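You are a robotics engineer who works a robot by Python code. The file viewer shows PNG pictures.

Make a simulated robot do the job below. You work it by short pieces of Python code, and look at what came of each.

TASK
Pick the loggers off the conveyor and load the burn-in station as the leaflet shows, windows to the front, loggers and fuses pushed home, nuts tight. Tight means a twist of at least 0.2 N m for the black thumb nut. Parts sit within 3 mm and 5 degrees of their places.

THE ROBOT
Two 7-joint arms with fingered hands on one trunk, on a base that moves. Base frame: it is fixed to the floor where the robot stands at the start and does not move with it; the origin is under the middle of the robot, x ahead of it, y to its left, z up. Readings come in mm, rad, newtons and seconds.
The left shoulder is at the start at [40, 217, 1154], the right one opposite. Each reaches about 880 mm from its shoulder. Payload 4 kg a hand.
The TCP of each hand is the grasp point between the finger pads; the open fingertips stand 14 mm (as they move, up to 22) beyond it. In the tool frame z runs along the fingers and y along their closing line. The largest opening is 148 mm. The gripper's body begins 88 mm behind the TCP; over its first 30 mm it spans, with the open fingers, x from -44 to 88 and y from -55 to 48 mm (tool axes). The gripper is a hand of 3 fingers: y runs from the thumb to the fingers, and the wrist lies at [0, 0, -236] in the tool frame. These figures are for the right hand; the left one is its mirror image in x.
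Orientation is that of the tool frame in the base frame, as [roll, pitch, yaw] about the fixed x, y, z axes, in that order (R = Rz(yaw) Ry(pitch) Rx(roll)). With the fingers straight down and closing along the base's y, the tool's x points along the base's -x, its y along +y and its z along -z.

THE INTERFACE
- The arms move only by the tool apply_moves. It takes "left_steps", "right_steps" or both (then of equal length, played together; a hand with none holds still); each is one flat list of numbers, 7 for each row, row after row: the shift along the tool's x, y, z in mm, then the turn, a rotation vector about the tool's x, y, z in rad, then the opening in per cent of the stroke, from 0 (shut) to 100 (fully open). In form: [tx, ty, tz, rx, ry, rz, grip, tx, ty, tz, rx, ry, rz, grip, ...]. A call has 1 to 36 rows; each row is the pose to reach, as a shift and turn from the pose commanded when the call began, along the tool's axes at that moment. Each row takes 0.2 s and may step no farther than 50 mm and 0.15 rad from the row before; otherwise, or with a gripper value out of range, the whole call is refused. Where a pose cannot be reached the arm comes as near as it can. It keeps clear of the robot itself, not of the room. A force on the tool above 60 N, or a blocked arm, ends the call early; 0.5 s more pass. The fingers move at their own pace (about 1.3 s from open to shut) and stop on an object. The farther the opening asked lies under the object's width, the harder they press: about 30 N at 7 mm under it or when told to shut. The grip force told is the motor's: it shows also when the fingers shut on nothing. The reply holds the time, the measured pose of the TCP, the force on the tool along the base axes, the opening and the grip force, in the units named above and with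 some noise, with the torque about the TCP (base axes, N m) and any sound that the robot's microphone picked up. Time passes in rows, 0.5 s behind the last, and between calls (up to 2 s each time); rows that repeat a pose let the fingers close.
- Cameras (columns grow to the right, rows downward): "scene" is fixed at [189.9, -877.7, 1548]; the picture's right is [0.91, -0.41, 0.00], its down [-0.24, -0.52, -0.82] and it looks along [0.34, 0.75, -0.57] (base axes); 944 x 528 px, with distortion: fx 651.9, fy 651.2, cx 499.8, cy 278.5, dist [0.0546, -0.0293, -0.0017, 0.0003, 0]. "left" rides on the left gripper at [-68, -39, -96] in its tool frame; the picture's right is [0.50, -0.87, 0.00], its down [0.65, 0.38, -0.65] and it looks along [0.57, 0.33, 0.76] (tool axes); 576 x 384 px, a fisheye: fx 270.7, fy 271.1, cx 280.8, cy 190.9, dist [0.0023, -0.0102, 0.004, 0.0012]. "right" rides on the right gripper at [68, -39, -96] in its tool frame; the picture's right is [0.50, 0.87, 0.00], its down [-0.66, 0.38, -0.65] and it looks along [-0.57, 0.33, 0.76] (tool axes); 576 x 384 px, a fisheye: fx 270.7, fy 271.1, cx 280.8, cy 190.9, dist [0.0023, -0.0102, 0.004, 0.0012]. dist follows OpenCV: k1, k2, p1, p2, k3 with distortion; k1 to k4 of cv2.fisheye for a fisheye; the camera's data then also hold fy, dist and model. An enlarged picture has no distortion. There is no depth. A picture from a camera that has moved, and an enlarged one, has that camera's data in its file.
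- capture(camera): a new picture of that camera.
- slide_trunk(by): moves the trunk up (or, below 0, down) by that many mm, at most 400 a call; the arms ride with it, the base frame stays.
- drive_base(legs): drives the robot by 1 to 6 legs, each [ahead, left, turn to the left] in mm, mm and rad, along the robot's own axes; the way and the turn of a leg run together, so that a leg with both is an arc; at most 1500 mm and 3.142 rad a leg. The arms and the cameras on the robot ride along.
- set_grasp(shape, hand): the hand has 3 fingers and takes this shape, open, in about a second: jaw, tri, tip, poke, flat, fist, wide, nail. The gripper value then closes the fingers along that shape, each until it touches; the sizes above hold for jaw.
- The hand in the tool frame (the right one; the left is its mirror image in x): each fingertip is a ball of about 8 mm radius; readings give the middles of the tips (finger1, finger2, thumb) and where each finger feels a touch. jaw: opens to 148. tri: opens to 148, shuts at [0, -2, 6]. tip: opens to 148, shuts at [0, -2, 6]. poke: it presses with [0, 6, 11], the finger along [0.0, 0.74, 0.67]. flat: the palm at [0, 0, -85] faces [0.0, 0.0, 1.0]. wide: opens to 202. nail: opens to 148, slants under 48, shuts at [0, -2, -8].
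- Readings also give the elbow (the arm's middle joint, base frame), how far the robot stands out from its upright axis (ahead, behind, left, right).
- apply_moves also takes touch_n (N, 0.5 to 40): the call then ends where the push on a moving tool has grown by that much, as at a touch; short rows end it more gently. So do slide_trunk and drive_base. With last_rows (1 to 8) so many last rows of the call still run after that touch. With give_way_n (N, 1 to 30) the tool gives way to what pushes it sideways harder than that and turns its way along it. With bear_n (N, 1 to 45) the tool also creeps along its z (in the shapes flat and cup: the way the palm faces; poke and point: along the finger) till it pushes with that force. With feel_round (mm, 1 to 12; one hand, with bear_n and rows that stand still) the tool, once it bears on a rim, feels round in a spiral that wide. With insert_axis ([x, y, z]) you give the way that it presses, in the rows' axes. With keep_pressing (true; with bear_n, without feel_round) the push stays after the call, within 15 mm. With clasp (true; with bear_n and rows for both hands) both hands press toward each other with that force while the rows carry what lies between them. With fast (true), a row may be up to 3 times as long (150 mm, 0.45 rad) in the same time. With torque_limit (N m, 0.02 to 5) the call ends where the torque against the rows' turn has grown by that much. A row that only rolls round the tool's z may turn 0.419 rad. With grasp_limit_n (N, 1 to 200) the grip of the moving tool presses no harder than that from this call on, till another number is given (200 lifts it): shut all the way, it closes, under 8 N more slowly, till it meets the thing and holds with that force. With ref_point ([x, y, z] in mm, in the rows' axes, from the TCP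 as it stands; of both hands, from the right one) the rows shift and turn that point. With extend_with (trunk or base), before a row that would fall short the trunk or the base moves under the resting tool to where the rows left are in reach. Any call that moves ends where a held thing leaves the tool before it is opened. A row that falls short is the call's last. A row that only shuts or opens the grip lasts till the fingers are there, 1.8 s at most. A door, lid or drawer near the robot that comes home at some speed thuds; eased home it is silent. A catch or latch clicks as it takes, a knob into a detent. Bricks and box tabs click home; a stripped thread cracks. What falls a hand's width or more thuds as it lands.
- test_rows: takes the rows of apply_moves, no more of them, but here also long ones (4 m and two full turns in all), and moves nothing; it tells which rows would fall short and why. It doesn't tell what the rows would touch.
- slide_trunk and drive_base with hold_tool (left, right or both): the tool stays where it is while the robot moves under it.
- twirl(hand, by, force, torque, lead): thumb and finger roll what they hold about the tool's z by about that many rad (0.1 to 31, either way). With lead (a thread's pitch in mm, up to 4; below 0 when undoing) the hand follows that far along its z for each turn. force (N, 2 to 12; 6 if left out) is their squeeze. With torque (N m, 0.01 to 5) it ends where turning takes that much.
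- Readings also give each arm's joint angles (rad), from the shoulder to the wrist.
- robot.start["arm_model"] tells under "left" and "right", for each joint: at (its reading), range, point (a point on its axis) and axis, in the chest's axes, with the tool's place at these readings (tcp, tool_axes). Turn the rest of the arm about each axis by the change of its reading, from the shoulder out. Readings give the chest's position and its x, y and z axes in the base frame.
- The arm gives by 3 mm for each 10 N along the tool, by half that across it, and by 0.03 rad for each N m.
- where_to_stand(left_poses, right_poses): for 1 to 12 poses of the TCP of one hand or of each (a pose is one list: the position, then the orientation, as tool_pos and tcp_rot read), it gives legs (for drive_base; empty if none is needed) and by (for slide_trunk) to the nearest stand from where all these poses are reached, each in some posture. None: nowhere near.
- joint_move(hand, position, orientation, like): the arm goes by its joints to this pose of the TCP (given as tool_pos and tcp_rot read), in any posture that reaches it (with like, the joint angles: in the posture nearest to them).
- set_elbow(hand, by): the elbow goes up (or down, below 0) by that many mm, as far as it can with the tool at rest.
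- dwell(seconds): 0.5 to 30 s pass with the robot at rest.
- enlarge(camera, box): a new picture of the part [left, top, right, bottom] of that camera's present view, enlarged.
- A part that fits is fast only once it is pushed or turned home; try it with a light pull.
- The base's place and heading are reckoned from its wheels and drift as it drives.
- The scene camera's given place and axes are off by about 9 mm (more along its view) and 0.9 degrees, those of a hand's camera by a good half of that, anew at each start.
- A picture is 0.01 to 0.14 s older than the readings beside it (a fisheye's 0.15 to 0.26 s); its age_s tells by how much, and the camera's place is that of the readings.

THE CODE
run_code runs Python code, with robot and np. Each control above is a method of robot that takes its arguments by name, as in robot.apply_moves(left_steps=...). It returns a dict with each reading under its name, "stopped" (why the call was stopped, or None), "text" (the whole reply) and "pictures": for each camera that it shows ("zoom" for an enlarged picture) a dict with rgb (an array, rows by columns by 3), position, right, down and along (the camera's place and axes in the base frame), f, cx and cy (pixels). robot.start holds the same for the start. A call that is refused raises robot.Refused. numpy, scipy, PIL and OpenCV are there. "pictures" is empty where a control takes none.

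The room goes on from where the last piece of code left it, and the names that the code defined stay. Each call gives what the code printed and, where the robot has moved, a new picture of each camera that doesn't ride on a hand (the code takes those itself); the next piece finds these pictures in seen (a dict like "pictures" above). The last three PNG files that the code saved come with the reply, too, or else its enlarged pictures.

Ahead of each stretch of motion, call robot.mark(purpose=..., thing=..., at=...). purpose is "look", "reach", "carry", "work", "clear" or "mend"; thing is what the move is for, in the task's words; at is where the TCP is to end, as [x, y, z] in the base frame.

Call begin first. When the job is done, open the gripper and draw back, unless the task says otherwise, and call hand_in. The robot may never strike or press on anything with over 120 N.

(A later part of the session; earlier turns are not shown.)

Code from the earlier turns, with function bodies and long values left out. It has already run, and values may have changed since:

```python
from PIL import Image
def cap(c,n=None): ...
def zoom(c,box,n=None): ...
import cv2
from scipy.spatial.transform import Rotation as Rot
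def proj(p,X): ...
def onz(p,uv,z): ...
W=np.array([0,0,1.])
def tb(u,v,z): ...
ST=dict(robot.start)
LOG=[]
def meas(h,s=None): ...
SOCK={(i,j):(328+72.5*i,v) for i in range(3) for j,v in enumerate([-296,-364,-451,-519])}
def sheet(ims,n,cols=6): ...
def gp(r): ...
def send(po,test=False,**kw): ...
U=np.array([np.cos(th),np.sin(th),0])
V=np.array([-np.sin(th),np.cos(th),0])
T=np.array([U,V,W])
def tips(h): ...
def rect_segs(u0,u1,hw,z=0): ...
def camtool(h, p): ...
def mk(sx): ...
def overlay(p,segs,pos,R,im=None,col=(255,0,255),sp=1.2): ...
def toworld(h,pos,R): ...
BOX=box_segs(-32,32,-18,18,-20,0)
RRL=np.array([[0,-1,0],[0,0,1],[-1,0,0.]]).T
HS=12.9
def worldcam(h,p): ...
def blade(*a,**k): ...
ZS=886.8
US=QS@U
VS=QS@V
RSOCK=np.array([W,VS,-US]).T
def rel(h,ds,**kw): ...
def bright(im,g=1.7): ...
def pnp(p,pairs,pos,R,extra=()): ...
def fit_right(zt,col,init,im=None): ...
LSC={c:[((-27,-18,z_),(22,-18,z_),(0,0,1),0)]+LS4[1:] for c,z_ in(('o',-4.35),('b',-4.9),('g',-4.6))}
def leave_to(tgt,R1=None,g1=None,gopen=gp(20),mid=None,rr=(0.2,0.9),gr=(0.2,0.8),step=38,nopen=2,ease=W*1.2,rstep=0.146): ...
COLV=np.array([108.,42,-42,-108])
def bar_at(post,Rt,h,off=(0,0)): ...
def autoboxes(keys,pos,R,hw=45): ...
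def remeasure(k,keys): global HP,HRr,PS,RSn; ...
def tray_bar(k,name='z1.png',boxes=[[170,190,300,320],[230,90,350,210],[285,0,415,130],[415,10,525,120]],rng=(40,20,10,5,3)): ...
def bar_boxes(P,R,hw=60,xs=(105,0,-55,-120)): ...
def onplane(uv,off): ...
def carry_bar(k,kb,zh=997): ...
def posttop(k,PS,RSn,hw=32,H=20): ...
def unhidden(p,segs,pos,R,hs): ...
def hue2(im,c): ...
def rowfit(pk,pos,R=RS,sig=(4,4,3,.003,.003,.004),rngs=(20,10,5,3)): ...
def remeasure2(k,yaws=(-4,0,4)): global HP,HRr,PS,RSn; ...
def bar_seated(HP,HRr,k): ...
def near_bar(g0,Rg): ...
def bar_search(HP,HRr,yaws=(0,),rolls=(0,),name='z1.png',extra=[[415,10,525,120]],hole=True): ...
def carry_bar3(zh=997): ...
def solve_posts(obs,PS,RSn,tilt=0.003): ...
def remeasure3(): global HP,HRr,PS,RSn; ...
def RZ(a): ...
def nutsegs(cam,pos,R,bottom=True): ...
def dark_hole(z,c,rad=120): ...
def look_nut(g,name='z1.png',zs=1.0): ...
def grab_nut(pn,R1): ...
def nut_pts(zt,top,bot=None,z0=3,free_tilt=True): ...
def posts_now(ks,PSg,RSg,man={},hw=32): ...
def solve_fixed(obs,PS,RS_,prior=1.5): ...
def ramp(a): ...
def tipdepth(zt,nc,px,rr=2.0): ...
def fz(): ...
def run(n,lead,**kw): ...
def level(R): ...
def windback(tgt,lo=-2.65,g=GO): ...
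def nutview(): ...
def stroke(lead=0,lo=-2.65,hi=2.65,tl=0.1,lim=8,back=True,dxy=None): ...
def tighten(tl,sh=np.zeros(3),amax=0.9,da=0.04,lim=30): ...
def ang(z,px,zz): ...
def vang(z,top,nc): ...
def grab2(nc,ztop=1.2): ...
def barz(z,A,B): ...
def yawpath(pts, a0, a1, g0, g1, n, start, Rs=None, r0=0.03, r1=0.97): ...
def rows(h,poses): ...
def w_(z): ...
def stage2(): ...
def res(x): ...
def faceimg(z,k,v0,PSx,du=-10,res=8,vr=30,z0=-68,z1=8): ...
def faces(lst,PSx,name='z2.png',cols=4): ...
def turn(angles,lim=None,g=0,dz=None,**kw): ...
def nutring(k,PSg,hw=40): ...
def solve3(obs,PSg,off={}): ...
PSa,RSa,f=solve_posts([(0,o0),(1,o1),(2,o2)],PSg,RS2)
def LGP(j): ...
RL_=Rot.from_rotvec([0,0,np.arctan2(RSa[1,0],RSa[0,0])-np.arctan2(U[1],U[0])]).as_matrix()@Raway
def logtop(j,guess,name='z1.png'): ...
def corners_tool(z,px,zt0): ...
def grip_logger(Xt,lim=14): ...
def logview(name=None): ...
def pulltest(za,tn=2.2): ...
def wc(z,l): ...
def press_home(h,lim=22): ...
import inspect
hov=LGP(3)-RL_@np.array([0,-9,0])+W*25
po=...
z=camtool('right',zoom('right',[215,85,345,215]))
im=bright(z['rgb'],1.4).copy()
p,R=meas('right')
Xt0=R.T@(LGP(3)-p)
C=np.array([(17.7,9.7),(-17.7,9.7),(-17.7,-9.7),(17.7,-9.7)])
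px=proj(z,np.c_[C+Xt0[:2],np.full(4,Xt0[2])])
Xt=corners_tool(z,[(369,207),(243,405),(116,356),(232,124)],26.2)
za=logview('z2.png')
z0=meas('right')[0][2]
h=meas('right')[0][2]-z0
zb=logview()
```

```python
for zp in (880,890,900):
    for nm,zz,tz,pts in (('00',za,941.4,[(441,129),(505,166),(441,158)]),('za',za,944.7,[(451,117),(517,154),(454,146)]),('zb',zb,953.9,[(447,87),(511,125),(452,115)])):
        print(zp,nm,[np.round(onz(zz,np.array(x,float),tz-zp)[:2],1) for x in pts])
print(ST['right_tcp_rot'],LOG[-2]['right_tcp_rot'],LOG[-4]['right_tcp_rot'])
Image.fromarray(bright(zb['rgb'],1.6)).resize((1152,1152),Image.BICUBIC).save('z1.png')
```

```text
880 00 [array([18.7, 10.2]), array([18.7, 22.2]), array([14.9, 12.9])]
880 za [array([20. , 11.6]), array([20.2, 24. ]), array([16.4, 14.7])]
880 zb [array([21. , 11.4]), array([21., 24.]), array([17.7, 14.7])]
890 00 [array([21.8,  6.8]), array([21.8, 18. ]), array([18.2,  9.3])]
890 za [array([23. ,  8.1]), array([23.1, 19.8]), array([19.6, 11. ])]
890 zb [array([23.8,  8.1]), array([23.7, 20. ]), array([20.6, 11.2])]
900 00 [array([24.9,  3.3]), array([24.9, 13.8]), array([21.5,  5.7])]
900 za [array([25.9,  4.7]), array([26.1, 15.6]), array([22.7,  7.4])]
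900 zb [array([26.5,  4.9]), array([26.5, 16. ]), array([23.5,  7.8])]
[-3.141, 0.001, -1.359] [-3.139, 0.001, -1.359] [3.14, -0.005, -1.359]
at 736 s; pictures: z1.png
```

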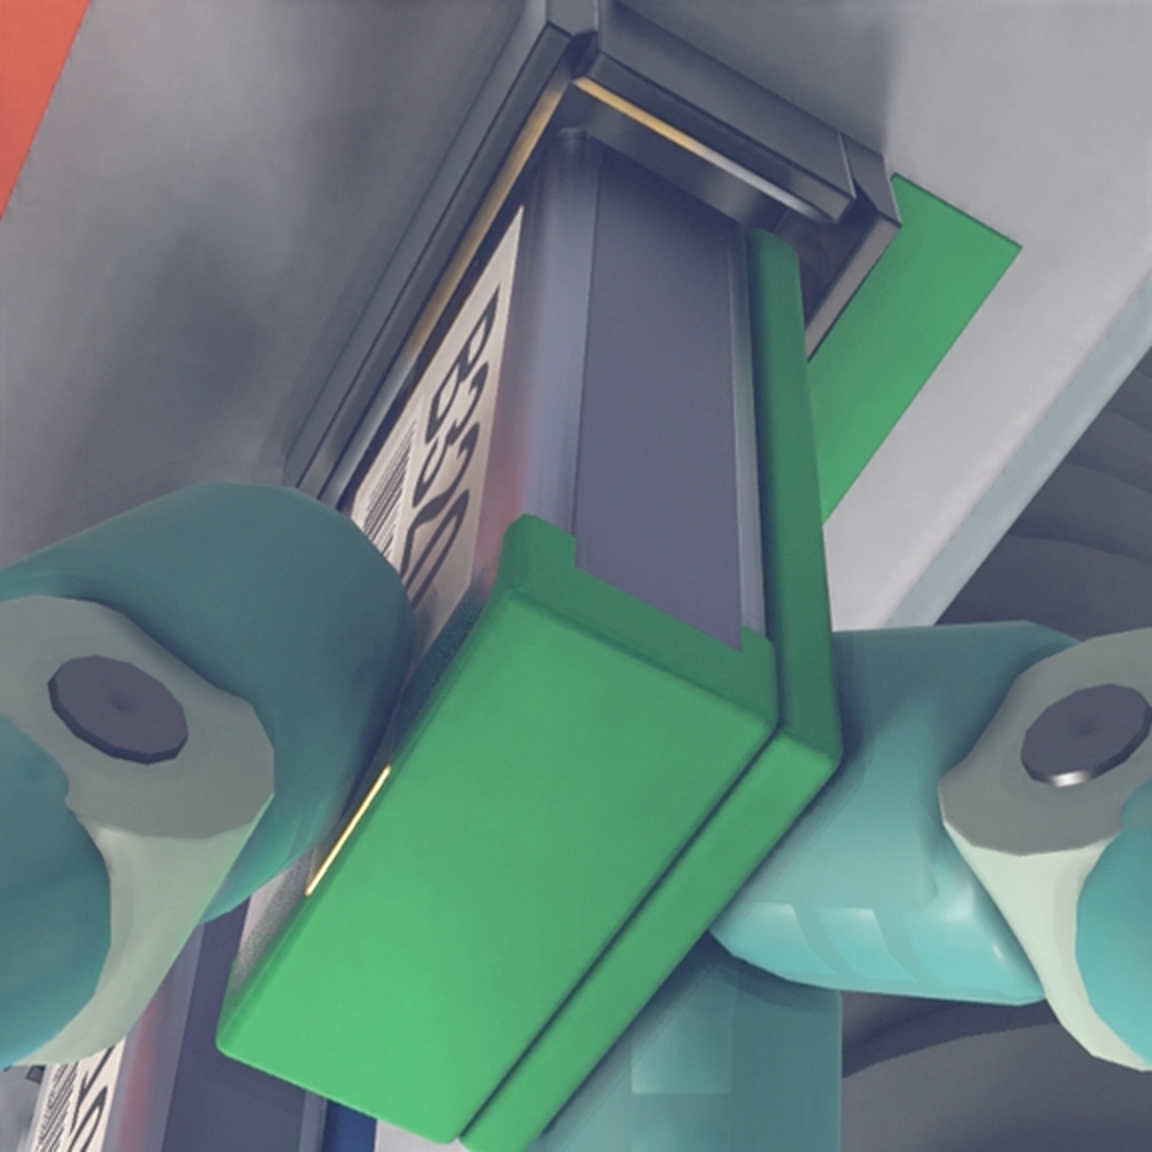

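```python
s=-U*1.8-V*0.7; h=9.5
r=rel('right',[(s*0.7,0)]+[(s-W*x,0) for x in(h*.35,h*.7,h,h+2.2,h+4.4,h+6.2,h+7.5)],touch_n=22,grasp_limit_n=22); tips('right'); print(ST['right_ft_torque'])
zb=logview('z1.png')
```

```text
t=737.6 stopped=None
 L [ 383.4 -109.5 1140.7] F=[0.  0.5 0.2] open=54.7 gf=0.1 margin=0.45
 R [ 316.  -513.6  942.2] F=[ 0.8 -3.2 10.7] open=23.6 gf=22.2 margin=0.09
  >> heard: snap
right tips [[5.7, 6.4, 1.9], [-4.8, 6.9, 1.8], [-0.3, -23.1, 5.3]] {'right_touch': [[3.9, 3.5, 3.0], [-3.0, 2.9, 2.7], [0.5, -19.5, 5.6]]}
[0.01, -0.17, -0.03]
at 738 s; pictures: scene, z1.png
```

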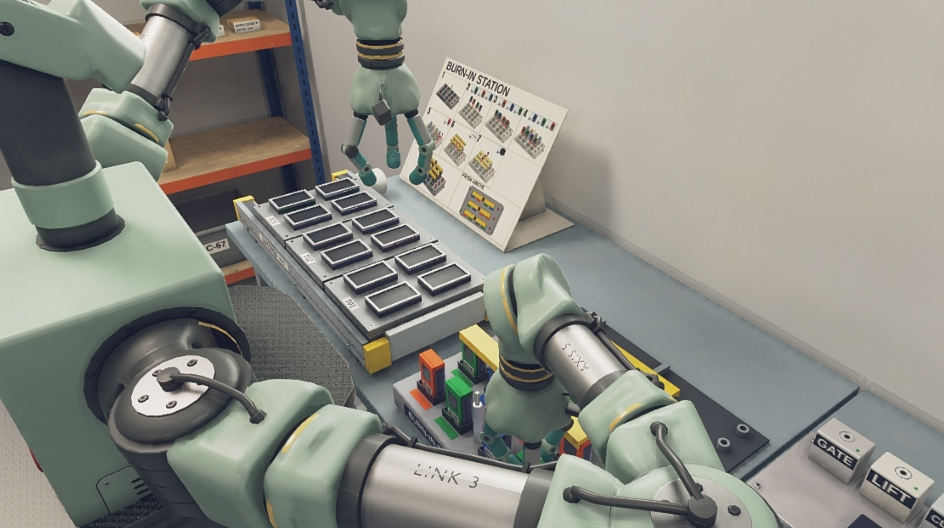

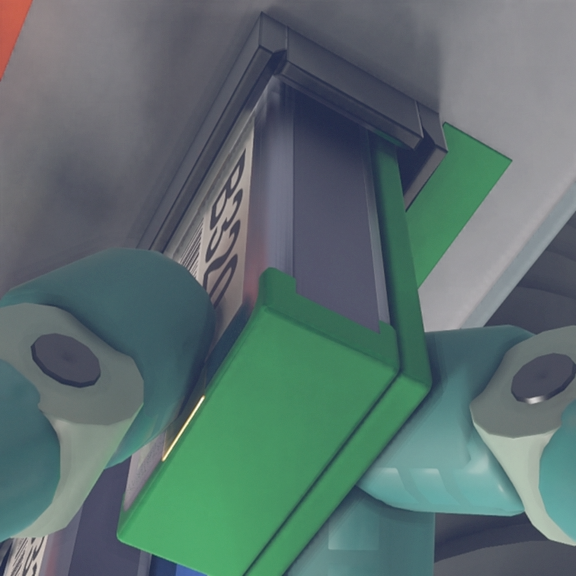

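```python
s=-V*0.6
r=rel('right',[(s*0.5+W*2.5,0),(s+W*4.5,0),(s+W*5.5,0),(s+W*5.5,0)]); print(ST['right_ft_torque'])
```

```text
t=738.6 stopped=None
 L [ 383.8 -109.5 1140.6] F=[ 0.  -0.3 -0.4] open=54.7 gf=0.2 margin=0.45
 R [ 316.1 -514.1  942.4] F=[ 1.9  2.8 -1.3] open=22.9 gf=21.9 margin=0.09
[0.05, -0.11, 0.03]
at 739 s; pictures: scene
```

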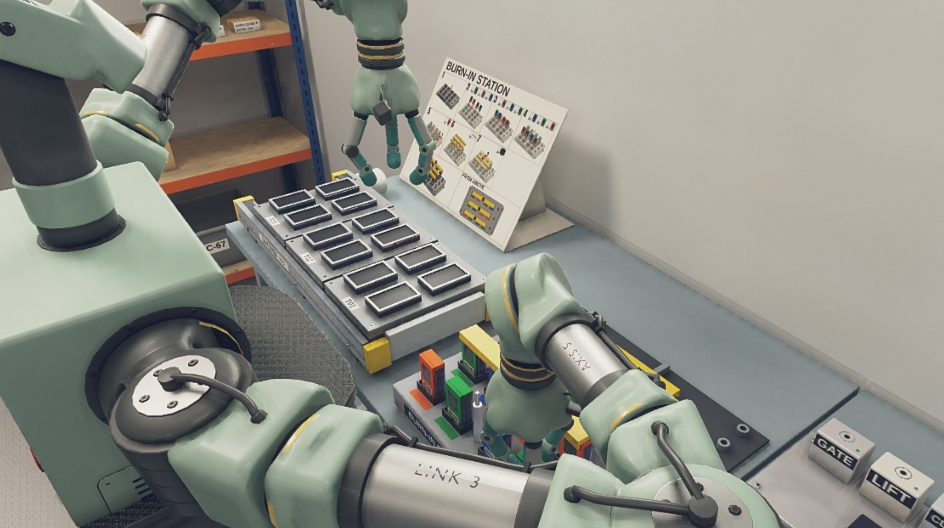

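```python
hov=LGP(1)-RL_@np.array([0,-9,0])+W*25
q=T@meas('right')[0]; qh=T@hov; print(q,qh)
po=leave_to(hov,RL_,gp(31),gopen=gp(31),mid=[tb(q[0],q[1],975),tb(q[0],q[1]+25,992),tb(qh[0],-420,994),tb(qh[0],qh[1]-8,992),hov],ease=-W*0.8,nopen=2)
po['right'].append(po['right'][-1])
t=send(po,test=True); print(t)
if t.startswith('every'):
    robot.mark(purpose='mend',thing='green logger, front row inner left',at=list(hov))
    r=send(po)
    cap('right'); z=camtool('right',zoom('right',[215,85,345,215])); im=bright(z['rgb'],1.4).copy()
    p,R=meas('right'); Xt0=R.T@(LGP(1)-p); print(Xt0)
    px=proj(z,np.c_[C+Xt0[:2],np.full(4,Xt0[2])]); print(px)
    for x,y in px: cv2.circle(im,(int(x),int(y)),3,(255,0,255),-1)
    Image.fromarray(im).save('z1.png')
```

```text
[ 316.11 -514.1   942.4 ] [ 313.89 -364.56  974.8 ]
[(316, -514, 942), (316, -514, 942), (316, -513, 955), (316, -500, 985), (315, -467, 992), (314, -433, 993), (314, -398, 993), (314, -372, 985), (314, -365, 975)]
every row is in reach
t=742.2 stopped=None
 L [ 385.3 -109.1 1139.8] F=[0.6 0.7 0.3] open=54.7 gf=0.1 margin=0.45
 R [ 315.1 -365.8  973.9] F=[-0.3  0.1  0.2] open=46.3 gf=0.0 margin=0.17
[-1.19 -7.76 24.12]
[[407.89 238.75]
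 [269.31 433.12]
 [144.44 378.35]
 [270.72 166.28]]
at 742 s; pictures: scene, z1.png
```

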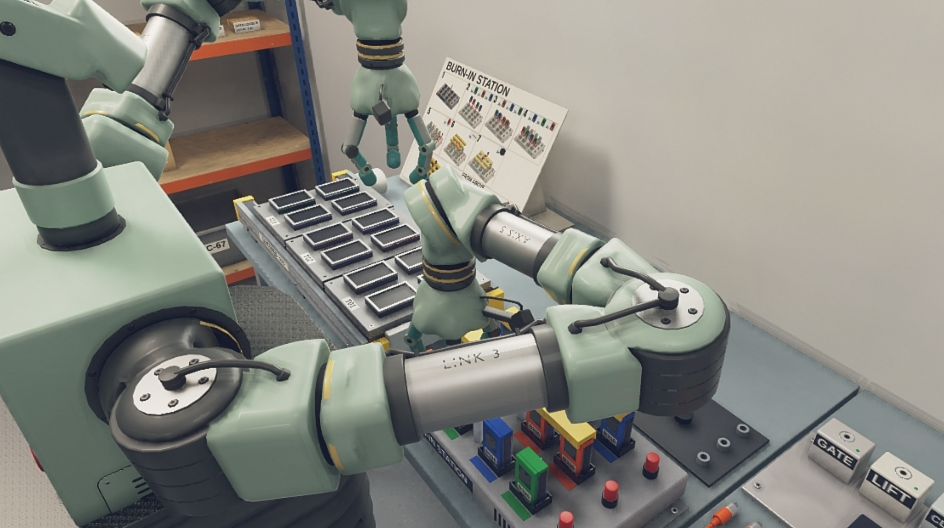

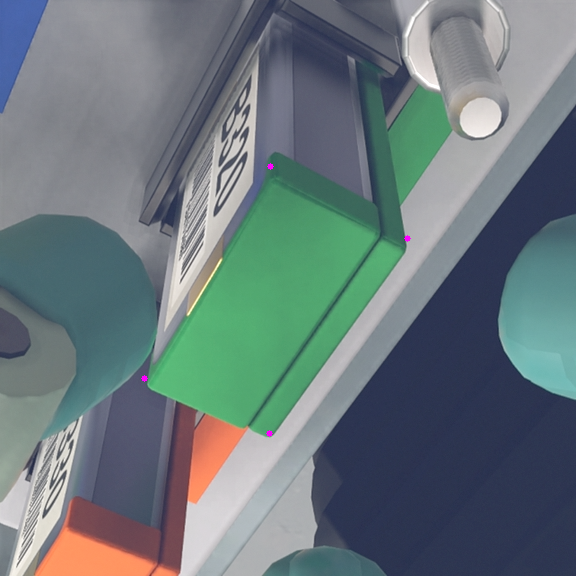

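```python
Xt=corners_tool(z,[(406,246),(270,437),(147,383),(270,175)],24.1)
r=grip_logger(Xt+np.array([0,0.6,0]),lim=7); za=logview('z2.png')
```

```text
top in tool [-2.49 -7.02 24.69] yaw -0.2022243920750098 [ 0.1 -0.3  0.   0.2 -0.3  0.4  0.2 -0.2  0.6]
t=745.4 stopped=None
 L [ 385.4 -109.2 1139.8] F=[ 0.   0.7 -0.6] open=54.7 gf=0.0 margin=0.45
 R [ 312.5 -366.1  942.8] F=[ 1.1 -0.   0.9] open=25.0 gf=6.9 margin=0.15
  >> left_mean force: [0.11, 0.06, 0.02]
  >> right_mean force: [0.15, 0.02, 0.1]
right tips [[11.8, 7.7, 4.8], [-12.2, 8.8, 4.5], [-0.1, -23.2, 5.9]] {'right_touch': [[11.1, 2.5, 4.7], [-11.5, 1.5, 3.8], [-0.4, -18.3, 6.7]]}
at 745 s; pictures: scene, z2.png
```

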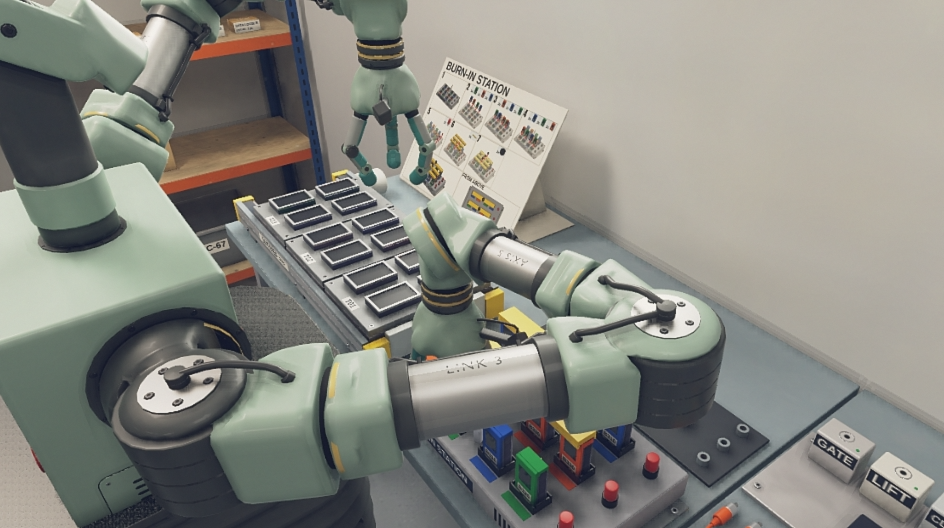

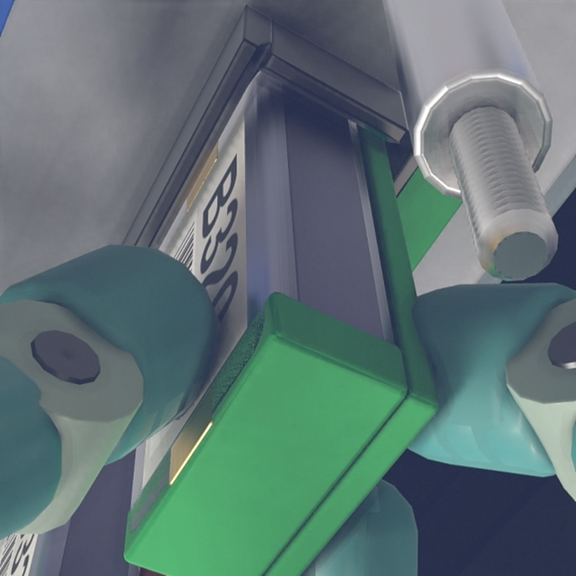

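```python
z0=meas('right')[0][2]
r=rel('right',[(W*h,0) for h in np.arange(0.7,7.1,0.7)],touch_n=2.5,grasp_limit_n=10); print('rose',meas('right')[0][2]-z0); tips('right'); zb=logview(); sheet([bright(za['rgb'],1.5),bright(zb['rgb'],1.5)],'z1.png',2)
```

```text
t=748.3 stopped=None
 L [ 385.4 -109.2 1139.8] F=[-1.5 -0.6  0.3] open=54.7 gf=0.0 margin=0.45
 R [ 312.5 -363.9  949.2] F=[ 0.8 -0.3 -1.3] open=25.0 gf=10.0 margin=0.15
rose 6.400000000000091
right tips [[10.9, 4.9, 4.2], [-12.1, 7.1, 4.0], [0.0, -23.7, 6.6]] {'right_touch': [[11.0, 0.6, 4.0], [-11.4, 0.7, 3.3], [-0.8, -18.9, 5.3]]}
at 748 s; pictures: scene, z1.png
```

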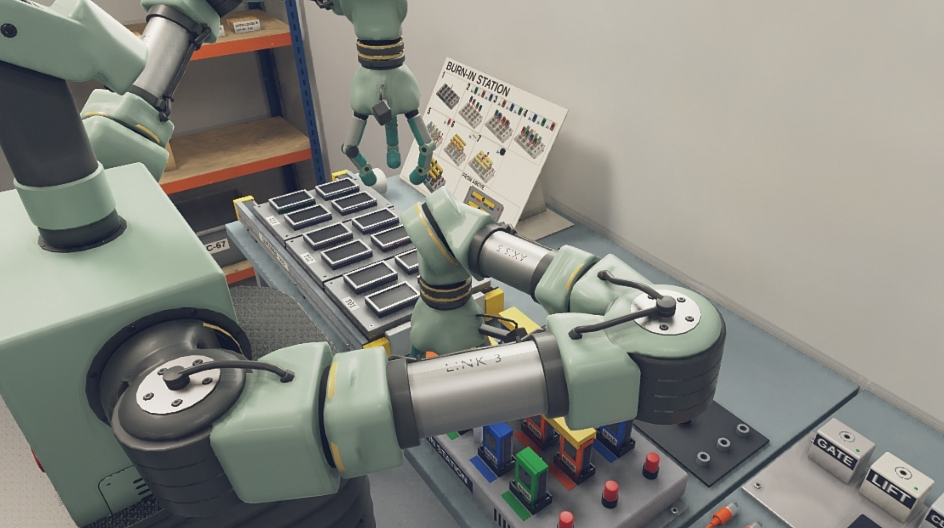

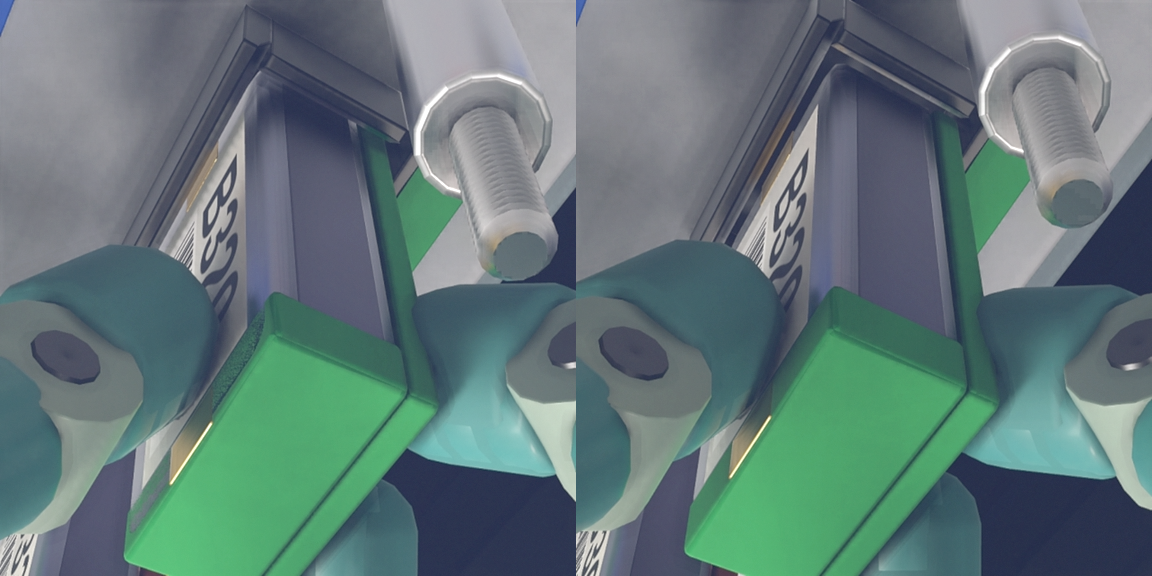

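```python
h=6.4
r=rel('right',[(W*2.5,0),(W*3,0)]+[(-W*x,0) for x in(0,h*.5,h,h+2.2,h+4.4,h+6.2,h+7.5)],touch_n=22,grasp_limit_n=22); tips('right'); print(ST['right_ft_torque'])
zb=logview('z1.png')
```

```text
t=750.4 stopped=stopped in row 8 (right hand): the force on the tool changed by as much as was asked; the commanded pose now lies on the row's line, as far along as the tool got
 L [ 385.8 -109.1 1139.5] F=[-0.5  0.6 -0.5] open=54.7 gf=0.0 margin=0.45
 R [ 312.7 -362.7  950.2] F=[ 1.2 -1.1  2.6] open=25.4 gf=22.1 margin=0.15
right tips [[5.2, 9.2, 2.2], [-5.6, 7.9, 0.9], [-0.2, -23.1, 5.0]] {'right_touch': [None, None, [-0.3, -18.4, 5.1]]}
[0.02, -0.02, -0.03]
at 750 s; pictures: scene, z1.png
```

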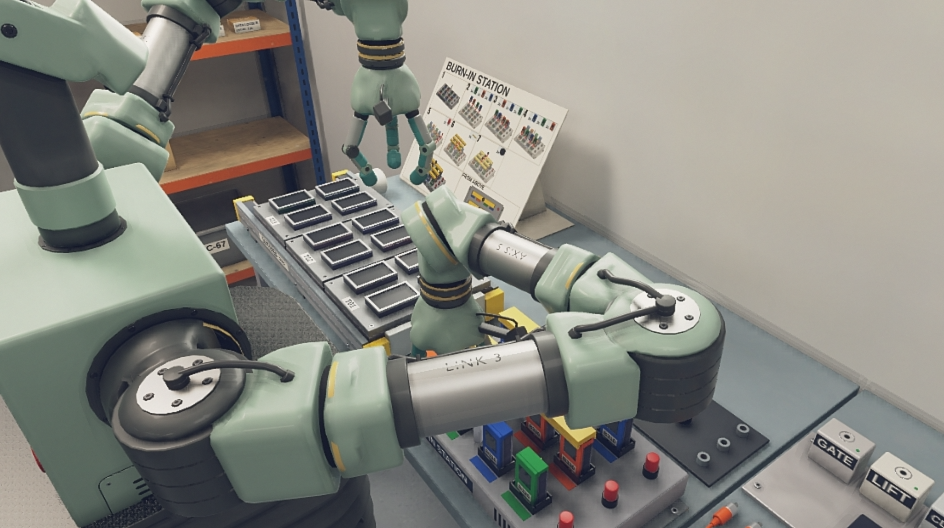

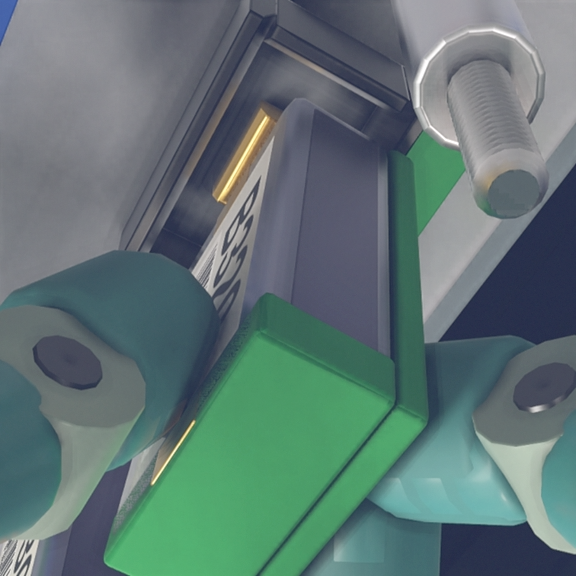

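```python
import types
fs=[(k,v) for k,v in globals().items() if isinstance(v,types.FunctionType)]
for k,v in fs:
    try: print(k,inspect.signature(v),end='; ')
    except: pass
Image.fromarray(bright(zb['rgb'],1.6)).resize((1152,1152),Image.BICUBIC).save('z1.png')
cap('right','r.png')
```

```text
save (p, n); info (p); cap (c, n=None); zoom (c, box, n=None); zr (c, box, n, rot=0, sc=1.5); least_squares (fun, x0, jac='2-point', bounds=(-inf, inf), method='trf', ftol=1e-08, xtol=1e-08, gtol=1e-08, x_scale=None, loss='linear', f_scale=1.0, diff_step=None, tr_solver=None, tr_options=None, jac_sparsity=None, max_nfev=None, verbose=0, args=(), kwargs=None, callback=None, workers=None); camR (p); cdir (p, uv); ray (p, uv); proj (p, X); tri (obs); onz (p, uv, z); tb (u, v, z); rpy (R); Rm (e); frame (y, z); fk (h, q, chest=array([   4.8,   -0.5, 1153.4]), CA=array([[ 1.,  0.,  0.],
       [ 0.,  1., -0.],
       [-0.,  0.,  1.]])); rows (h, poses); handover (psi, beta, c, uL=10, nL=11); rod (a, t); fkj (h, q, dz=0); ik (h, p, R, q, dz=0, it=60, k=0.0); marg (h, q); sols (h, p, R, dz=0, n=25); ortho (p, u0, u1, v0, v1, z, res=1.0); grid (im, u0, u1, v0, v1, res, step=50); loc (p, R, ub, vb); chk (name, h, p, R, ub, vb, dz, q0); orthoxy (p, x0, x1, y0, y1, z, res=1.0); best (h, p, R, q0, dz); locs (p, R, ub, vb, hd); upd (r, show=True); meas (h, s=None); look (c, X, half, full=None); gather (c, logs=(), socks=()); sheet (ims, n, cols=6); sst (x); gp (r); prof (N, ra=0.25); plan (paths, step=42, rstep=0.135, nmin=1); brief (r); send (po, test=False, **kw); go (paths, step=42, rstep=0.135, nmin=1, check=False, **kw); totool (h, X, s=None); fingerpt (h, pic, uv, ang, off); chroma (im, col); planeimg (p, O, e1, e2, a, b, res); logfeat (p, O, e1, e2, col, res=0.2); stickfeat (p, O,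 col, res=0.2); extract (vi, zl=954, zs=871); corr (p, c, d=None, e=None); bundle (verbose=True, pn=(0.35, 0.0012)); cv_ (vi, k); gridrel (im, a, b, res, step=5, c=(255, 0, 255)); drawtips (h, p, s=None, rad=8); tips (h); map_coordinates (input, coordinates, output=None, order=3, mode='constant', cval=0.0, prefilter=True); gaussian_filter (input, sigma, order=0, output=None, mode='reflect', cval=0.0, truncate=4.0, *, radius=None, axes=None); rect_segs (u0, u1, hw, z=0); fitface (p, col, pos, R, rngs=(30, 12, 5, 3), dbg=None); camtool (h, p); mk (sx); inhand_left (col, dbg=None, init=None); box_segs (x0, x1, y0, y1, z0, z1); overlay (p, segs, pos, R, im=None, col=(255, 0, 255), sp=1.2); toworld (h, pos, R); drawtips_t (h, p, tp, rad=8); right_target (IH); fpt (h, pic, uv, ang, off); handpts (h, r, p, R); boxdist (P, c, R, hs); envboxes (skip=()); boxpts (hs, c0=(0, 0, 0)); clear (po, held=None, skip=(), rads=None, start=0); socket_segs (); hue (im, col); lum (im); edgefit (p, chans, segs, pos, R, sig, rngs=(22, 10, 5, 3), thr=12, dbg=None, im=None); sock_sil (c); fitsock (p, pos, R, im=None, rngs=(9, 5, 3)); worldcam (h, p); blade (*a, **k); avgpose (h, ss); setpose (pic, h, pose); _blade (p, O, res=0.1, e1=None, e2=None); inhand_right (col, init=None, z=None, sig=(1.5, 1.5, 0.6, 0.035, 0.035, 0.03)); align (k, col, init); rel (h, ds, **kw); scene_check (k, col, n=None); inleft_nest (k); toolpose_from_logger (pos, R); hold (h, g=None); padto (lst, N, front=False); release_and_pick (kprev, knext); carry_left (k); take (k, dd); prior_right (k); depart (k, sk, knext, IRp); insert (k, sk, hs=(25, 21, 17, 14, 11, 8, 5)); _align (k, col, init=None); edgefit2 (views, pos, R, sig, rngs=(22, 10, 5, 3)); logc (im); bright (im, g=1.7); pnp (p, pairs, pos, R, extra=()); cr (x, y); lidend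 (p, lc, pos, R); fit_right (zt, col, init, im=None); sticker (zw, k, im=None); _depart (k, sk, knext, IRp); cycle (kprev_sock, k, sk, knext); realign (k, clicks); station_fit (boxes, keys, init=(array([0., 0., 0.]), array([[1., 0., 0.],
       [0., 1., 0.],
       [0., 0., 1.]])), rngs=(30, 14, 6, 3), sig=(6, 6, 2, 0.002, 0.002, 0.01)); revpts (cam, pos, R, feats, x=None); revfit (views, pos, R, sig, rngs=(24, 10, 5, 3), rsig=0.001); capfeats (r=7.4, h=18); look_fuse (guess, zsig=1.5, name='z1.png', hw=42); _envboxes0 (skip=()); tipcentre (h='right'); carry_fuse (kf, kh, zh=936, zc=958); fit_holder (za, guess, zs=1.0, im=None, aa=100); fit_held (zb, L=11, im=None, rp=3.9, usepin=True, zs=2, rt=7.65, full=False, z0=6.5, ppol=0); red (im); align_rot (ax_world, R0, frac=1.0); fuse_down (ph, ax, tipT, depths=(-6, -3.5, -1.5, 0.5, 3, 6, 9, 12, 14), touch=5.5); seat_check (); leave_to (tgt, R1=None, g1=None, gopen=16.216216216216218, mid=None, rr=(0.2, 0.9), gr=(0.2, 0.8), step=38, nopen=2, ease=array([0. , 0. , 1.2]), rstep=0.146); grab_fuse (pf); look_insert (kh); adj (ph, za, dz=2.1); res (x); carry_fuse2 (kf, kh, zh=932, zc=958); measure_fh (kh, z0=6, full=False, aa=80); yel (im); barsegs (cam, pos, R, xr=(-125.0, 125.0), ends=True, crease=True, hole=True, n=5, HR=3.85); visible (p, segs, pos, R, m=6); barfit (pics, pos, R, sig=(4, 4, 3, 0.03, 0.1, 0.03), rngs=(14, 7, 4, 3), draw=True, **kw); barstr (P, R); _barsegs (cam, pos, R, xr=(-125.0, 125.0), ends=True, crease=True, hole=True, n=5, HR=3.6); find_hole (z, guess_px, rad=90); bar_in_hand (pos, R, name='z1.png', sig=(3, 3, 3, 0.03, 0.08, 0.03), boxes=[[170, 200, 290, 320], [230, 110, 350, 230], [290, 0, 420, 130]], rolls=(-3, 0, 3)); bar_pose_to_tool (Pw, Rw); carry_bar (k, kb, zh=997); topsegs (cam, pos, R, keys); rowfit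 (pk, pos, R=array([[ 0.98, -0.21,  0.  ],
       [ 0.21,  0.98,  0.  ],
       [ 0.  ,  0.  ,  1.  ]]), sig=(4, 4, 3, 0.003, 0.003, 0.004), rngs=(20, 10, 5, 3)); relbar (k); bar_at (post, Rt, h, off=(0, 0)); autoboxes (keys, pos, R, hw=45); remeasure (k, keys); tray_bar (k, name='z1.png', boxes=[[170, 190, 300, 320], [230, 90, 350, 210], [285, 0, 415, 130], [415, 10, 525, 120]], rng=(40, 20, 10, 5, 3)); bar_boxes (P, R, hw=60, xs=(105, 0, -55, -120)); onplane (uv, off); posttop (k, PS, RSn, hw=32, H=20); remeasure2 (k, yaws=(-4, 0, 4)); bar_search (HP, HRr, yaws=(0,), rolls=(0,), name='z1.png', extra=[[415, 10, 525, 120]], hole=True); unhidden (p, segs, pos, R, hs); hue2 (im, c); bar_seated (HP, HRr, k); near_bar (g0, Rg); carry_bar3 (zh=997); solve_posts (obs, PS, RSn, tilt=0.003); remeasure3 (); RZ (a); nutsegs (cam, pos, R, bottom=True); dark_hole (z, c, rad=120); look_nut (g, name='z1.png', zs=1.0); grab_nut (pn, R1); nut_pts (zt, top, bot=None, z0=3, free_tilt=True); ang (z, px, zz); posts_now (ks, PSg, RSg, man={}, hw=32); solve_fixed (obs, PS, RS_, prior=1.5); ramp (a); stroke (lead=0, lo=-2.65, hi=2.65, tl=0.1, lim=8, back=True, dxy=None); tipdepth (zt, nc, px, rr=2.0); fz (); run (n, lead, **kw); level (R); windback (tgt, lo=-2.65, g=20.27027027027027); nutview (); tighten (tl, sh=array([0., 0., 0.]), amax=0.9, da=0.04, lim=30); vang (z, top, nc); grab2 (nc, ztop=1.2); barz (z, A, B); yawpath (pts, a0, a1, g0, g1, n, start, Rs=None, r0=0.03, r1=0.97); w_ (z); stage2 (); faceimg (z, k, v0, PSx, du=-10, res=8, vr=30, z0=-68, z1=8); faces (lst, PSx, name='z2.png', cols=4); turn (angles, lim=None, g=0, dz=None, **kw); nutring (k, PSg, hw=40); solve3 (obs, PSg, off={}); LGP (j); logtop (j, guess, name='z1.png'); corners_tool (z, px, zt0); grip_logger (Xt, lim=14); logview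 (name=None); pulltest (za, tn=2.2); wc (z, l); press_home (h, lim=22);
at 750 s; pictures: z1.png, r.png
```

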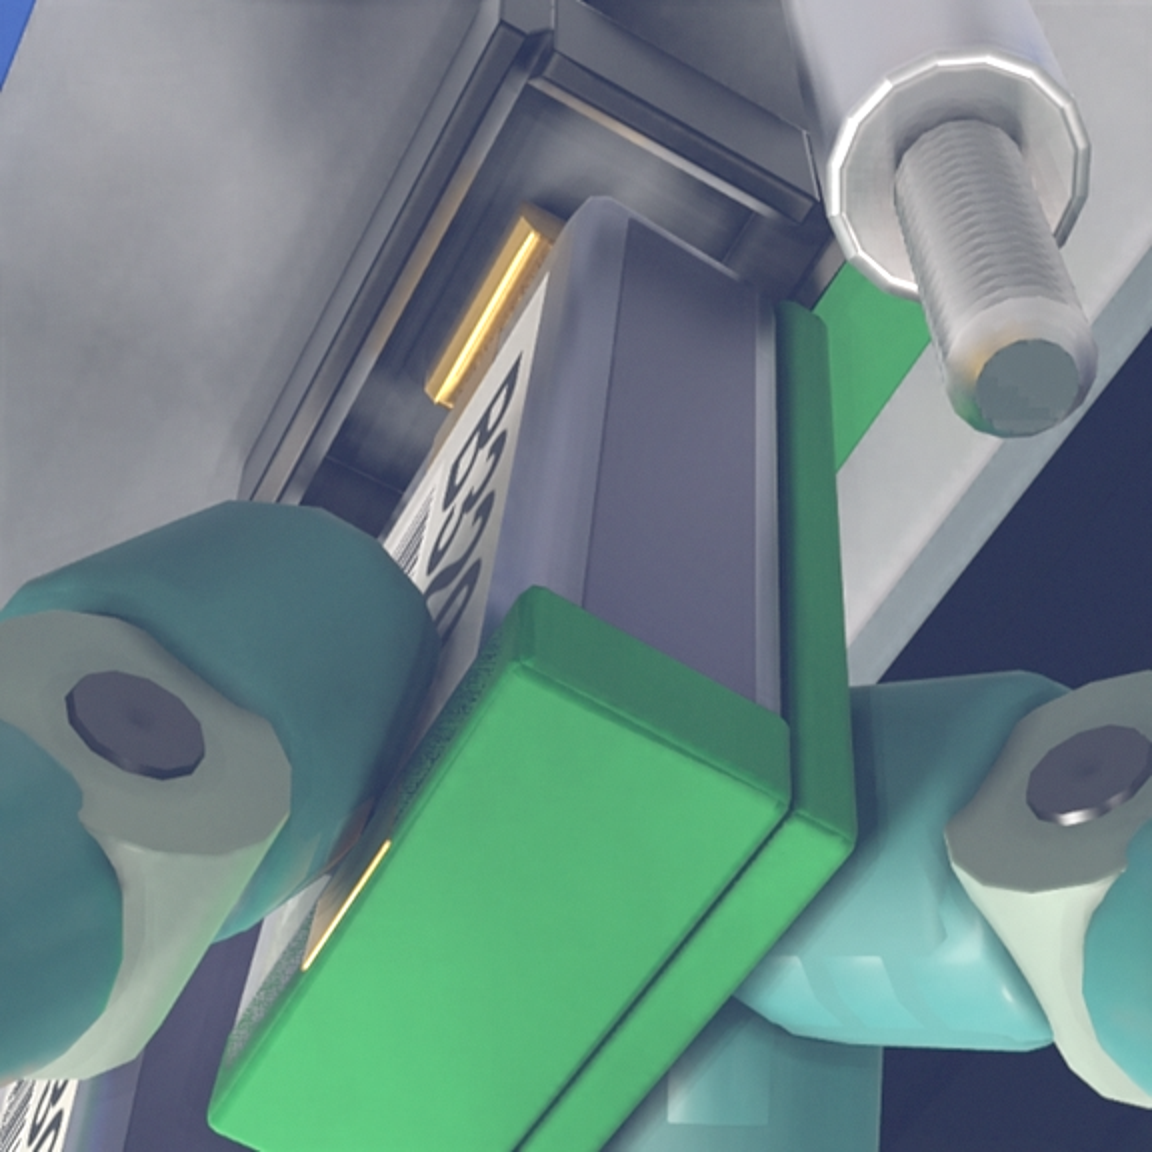

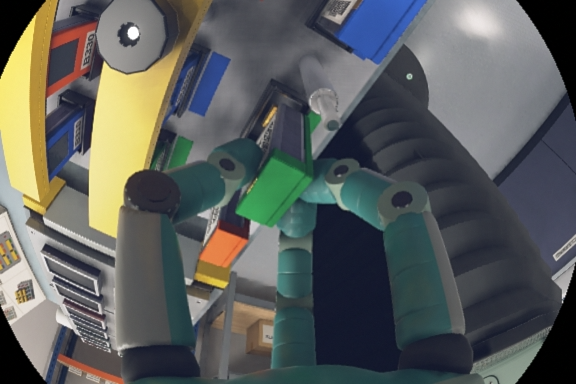

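```python
print(RRL,RSOCK,ZS,HS,list(SOCK.items())[:12] if isinstance(SOCK,dict) else SOCK, LSC.keys())
Rl0=RRL.T; pos0=np.array([-0.5,-9,-7.5])-Rl0@[32,0,-10]
z=zoom('right',[205,55,365,245]); zt=camtool('right',z); zw=worldcam('right',z)
im=bright(z['rgb']); im2=overlay(zt,BOX,pos0,Rl0,im=im.copy(),sp=0.5,col=(255,255,0))
print(im.shape)
Image.fromarray(im).resize((im.shape[1]*2,im.shape[0]*2),Image.BICUBIC).save('z1.png'); Image.fromarray(im2).save('z2.png')
```

```text
[[ 0.  0. -1.]
 [-1.  0.  0.]
 [ 0.  1.  0.]] [[ 0.   -0.21 -0.98]
 [ 0.    0.98 -0.21]
 [ 1.    0.   -0.  ]] 886.8 12.9 [((0, 0), (np.float64(320.546850599564), np.float64(-299.21272991745826))), ((0, 1), (np.float64(320.96591670109507), np.float64(-364.96320780361356))), ((0, 2), (np.float64(321.24958262292273), np.float64(-449.02275442459893))), ((0, 3), (np.float64(321.70294473385815), np.float64(-514.9340076817824))), ((1, 0), (np.float64(390.47804504365206), np.float64(-298.6550493602325))), ((1, 1), (np.float64(390.92553770626654), np.float64(-364.72555427144397))), ((1, 2), (np.float64(391.2184736458429), np.float64(-448.60527123768674))), ((1, 3), (np.float64(391.7325977516945), np.float64(-514.5711239129349))), ((2, 0), (np.float64(460.54061794967123), np.float64(-298.25270838118644))), ((2, 1), (np.float64(460.8846033030168), np.float64(-364.23142726201513))), ((2, 2), (np.float64(461.3859523463406), np.float64(-448.2620950231681))), ((2, 3), (np.float64(461.64864022825293), np.float64(-514.2694796981643)))] dict_keys(['o', 'b', 'g'])
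(576, 576, 3)
at 750 s; pictures: z1.png, z2.png
```

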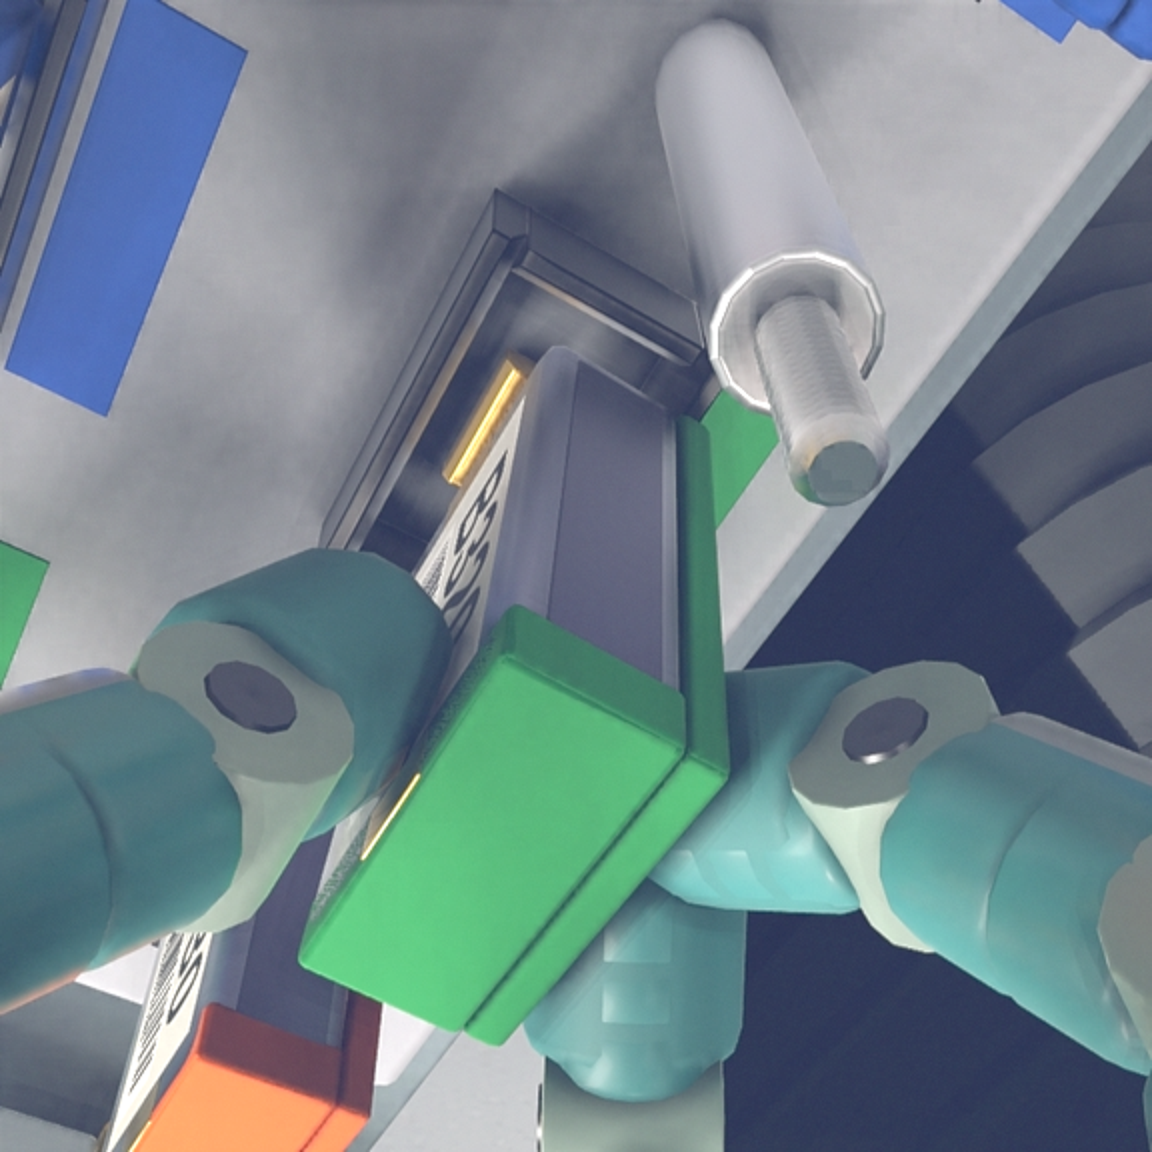

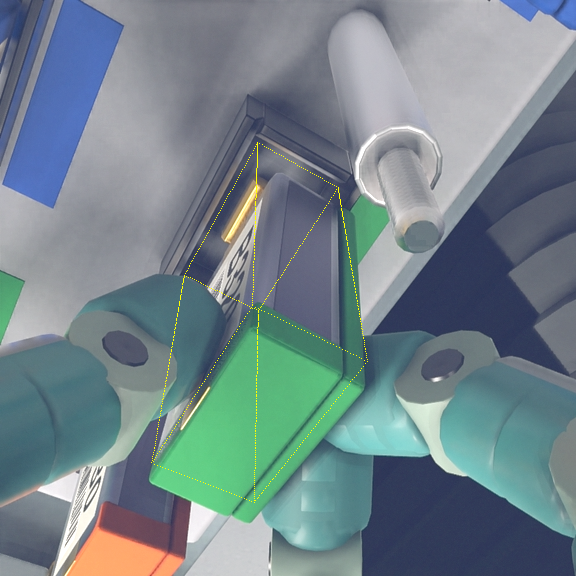

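```python
h2=lambda x,y:np.array([x/2-.25,y/2-.25])
pairs=[((31.7,-17.7,-0.3),h2(727,773)),((31.7,-17.7,-19.7),h2(512,655)),((31.7,17.7,-19.7),h2(300,958)),((31.7,17.7,-0.3),h2(497,1044)),((-30.5,-17.8,-0.2),h2(708,430))]
I0=pnp(zt,pairs,pos0,Rl0); print(I0[0],Rot.from_matrix(I0[1]@RRL).as_rotvec()*1000)
LS4=LSC['g']; im=bright(z['rgb']); IR=fit_right(zt,'g',I0,im)
print('top in tool',IR[0]+IR[1]@[32,0,-10],'bottom',IR[0]+IR[1]@[-32,0,-10])
nom=PSa+RSa@[-140,COLV[1],0]; nom[2]=ZS
X,bim=blade(zw,nom+US*2.95+W*4.1); print('blade',None if X is None else T@(X-US*2.95-W*4.1), T@nom)
ds=[]
for (x,y),(a,b) in [((497,232),(14.4,-22.4))]:
    d=onz(zw,h2(x,y),ZS+HS)-(US*a+VS*b+W*HS); print(T@d)
print('base corner',T@(onz(zw,h2(497,189),ZS)-(US*14.4-VS*22.4)))
c=X-US*2.95-W*4.1
im=overlay(zw,rect_segs(-14.4,14.4,22.4,HS),c,np.array([US,VS,W]).T,im=im,col=(0,255,255),sp=0.6)
im=overlay(zt,BOX,*IR,im=im,sp=0.8,col=(255,255,0))
lw=toworld('right',*IR); b=lw[0]+lw[1]@[-32,0,-10]; print('bottom minus socket floor',T@(b-c),'top',T@(lw[0]+lw[1]@[32,0,-10]-c))
Image.fromarray(im).resize((1152,1152),Image.BICUBIC).save('z1.png')
```

```text
pnp res [ 2.03  0.89 -1.89  0.07 -0.02 -1.38  0.5  -0.08 -0.65  0.47]
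[-2.06  3.46 20.25] [-62.66   4.46  21.8 ]
in right hand [-1.9   3.79 19.68] rot [-77.26  11.02   8.43] 73/-1.6 65/-0.1 100/-0.0 100/-0.1 95/-0.3 91/-0.2 83/-0.1 lid end [-28.2  11.4]
top in tool [ -2.15  -8.65 -11.45] bottom [-1.47 -3.71 52.35]
blade [ 323.29 -363.25  886.8 ] [ 322.89 -364.54  886.8 ]
[ 322.32 -363.44  886.8 ]
base corner [ 322.63 -363.41  886.8 ]
bottom minus socket floor [-6.83  1.98 11.05] top [-1.99  2.68 74.87]
at 750 s; pictures: z1.png
```

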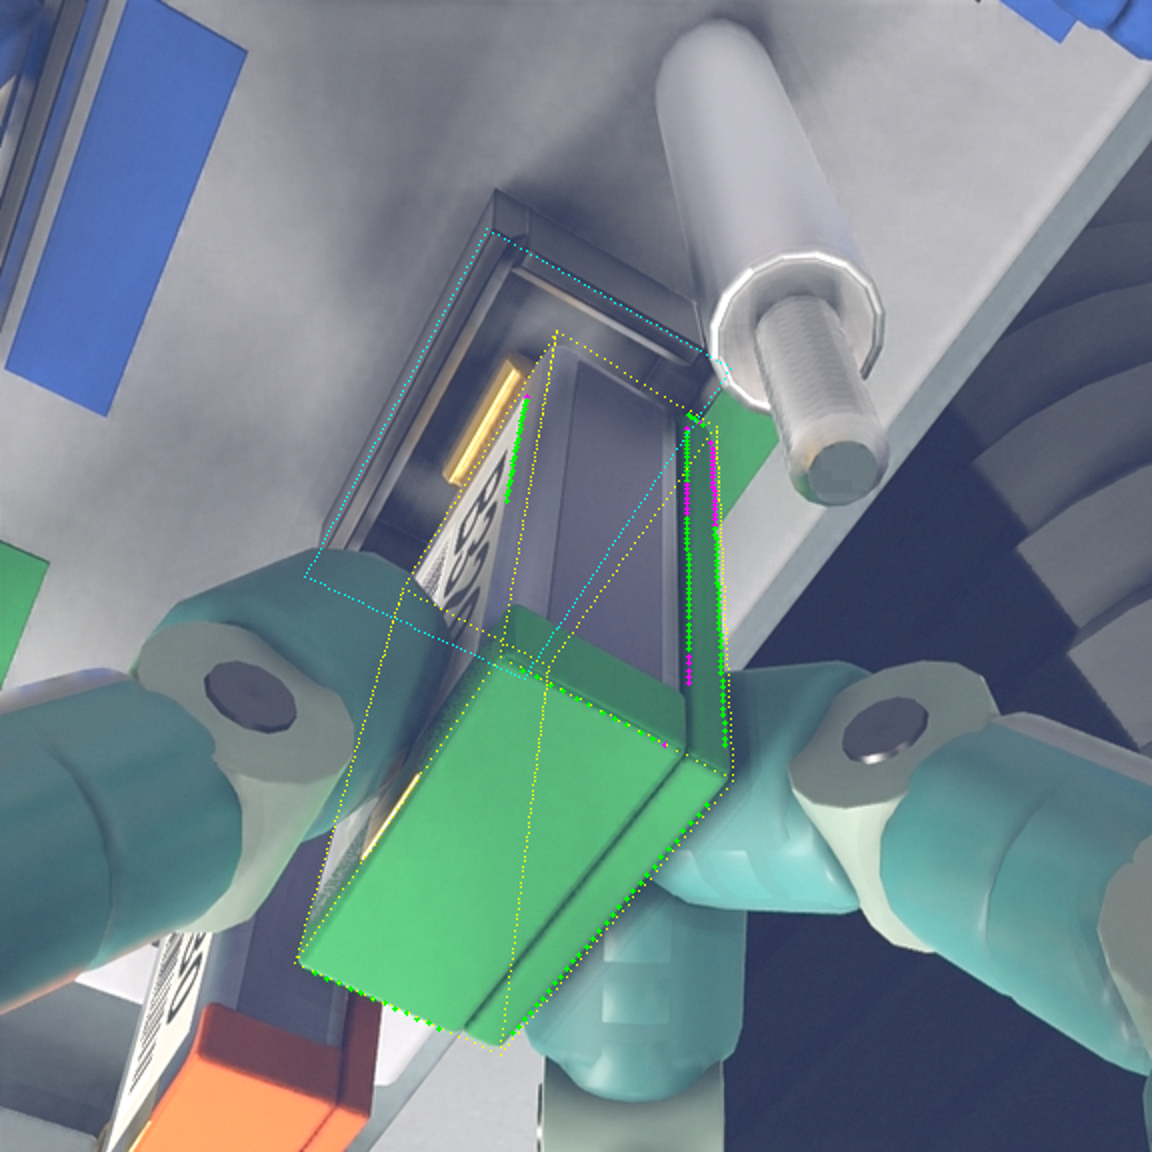

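```python
c=c-U*0.4
Rseat=RSOCK@IR[1].T; pseat=c-Rseat@(IR[0]+IR[1]@[-32,0,-10]); p,R=meas('right'); print(T@pseat,T@p)
rv=Rot.from_matrix(R.T@Rseat).as_rotvec(); tg=pseat+W*16
po={'right':[(p+W*3,R,0),(p+W*4.5+(tg-p-W*4.5)*0.5,R@Rot.from_rotvec(rv*.5).as_matrix(),0),(tg,Rseat,0),(tg,Rseat,0),(tg,Rseat,0)]}
t=send(po,test=True); print(t)
if t.startswith('every'):
    r=send(po); tips('right')
    def al(IR):
        z=zoom('right',[205,55,365,245]); zt=camtool('right',z); zw=worldcam('right',z); im=bright(z['rgb']); IR=fit_right(zt,'g',IR,im)
        X,bim=blade(zw,c+US*2.95+W*4.1); cb=None if X is None else X-US*2.95-W*4.1; print('blade',None if X is None else T@cb)
        cc=c if cb is None else cb
        im=overlay(zw,rect_segs(-14.4,14.4,22.4,HS),cc,np.array([US,VS,W]).T,im=im,col=(0,255,255),sp=0.6); im=overlay(zt,BOX,*IR,im=im,sp=0.8,col=(255,255,0))
        lw=toworld('right',*IR); b=lw[0]+lw[1]@[-32,0,-10]; print('bottom minus socket floor',T@(b-cc),'top',T@(lw[0]+lw[1]@[32,0,-10]-cc))
        Image.fromarray(im).resize((1152,1152),Image.BICUBIC).save('z1.png'); return IR,cc,zw
    IR,cc,zw=al(IR)
```

```text
[ 315.18 -365.37  938.69] [ 312.67 -362.74  950.2 ]
every row is in reach
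t=751.6 stopped=None
 L [ 385.3 -109.1 1139.9] F=[ 0.4 -0.3 -0.3] open=54.7 gf=0.0 margin=0.45
 R [ 315.  -364.7  954.4] F=[-0.1  0.   0.2] open=24.9 gf=22.0 margin=0.10
  >> left_mean force: [0.16, 0.24, -0.19]
  >> right_mean force: [0.17, 0.27, -0.56]
right tips [[5.2, 9.2, 2.2], [-5.6, 7.9, 0.9], [-0.2, -23.1, 5.0]] {'right_touch': [None, None, [-1.1, -18.5, 5.3]]}
in right hand [-1.9   4.   20.03] rot [-74.36  16.02   8.01] 69/-1.6 52/0.0 100/0.1 100/-0.1 100/-0.2 83/-0.2 100/-0.1 lid end [-27.6  15.2]
blade None
bottom minus socket floor [-0.8   0.57 15.29] top [-0.31  0.88 79.29]
at 752 s; pictures: scene, z1.png
```

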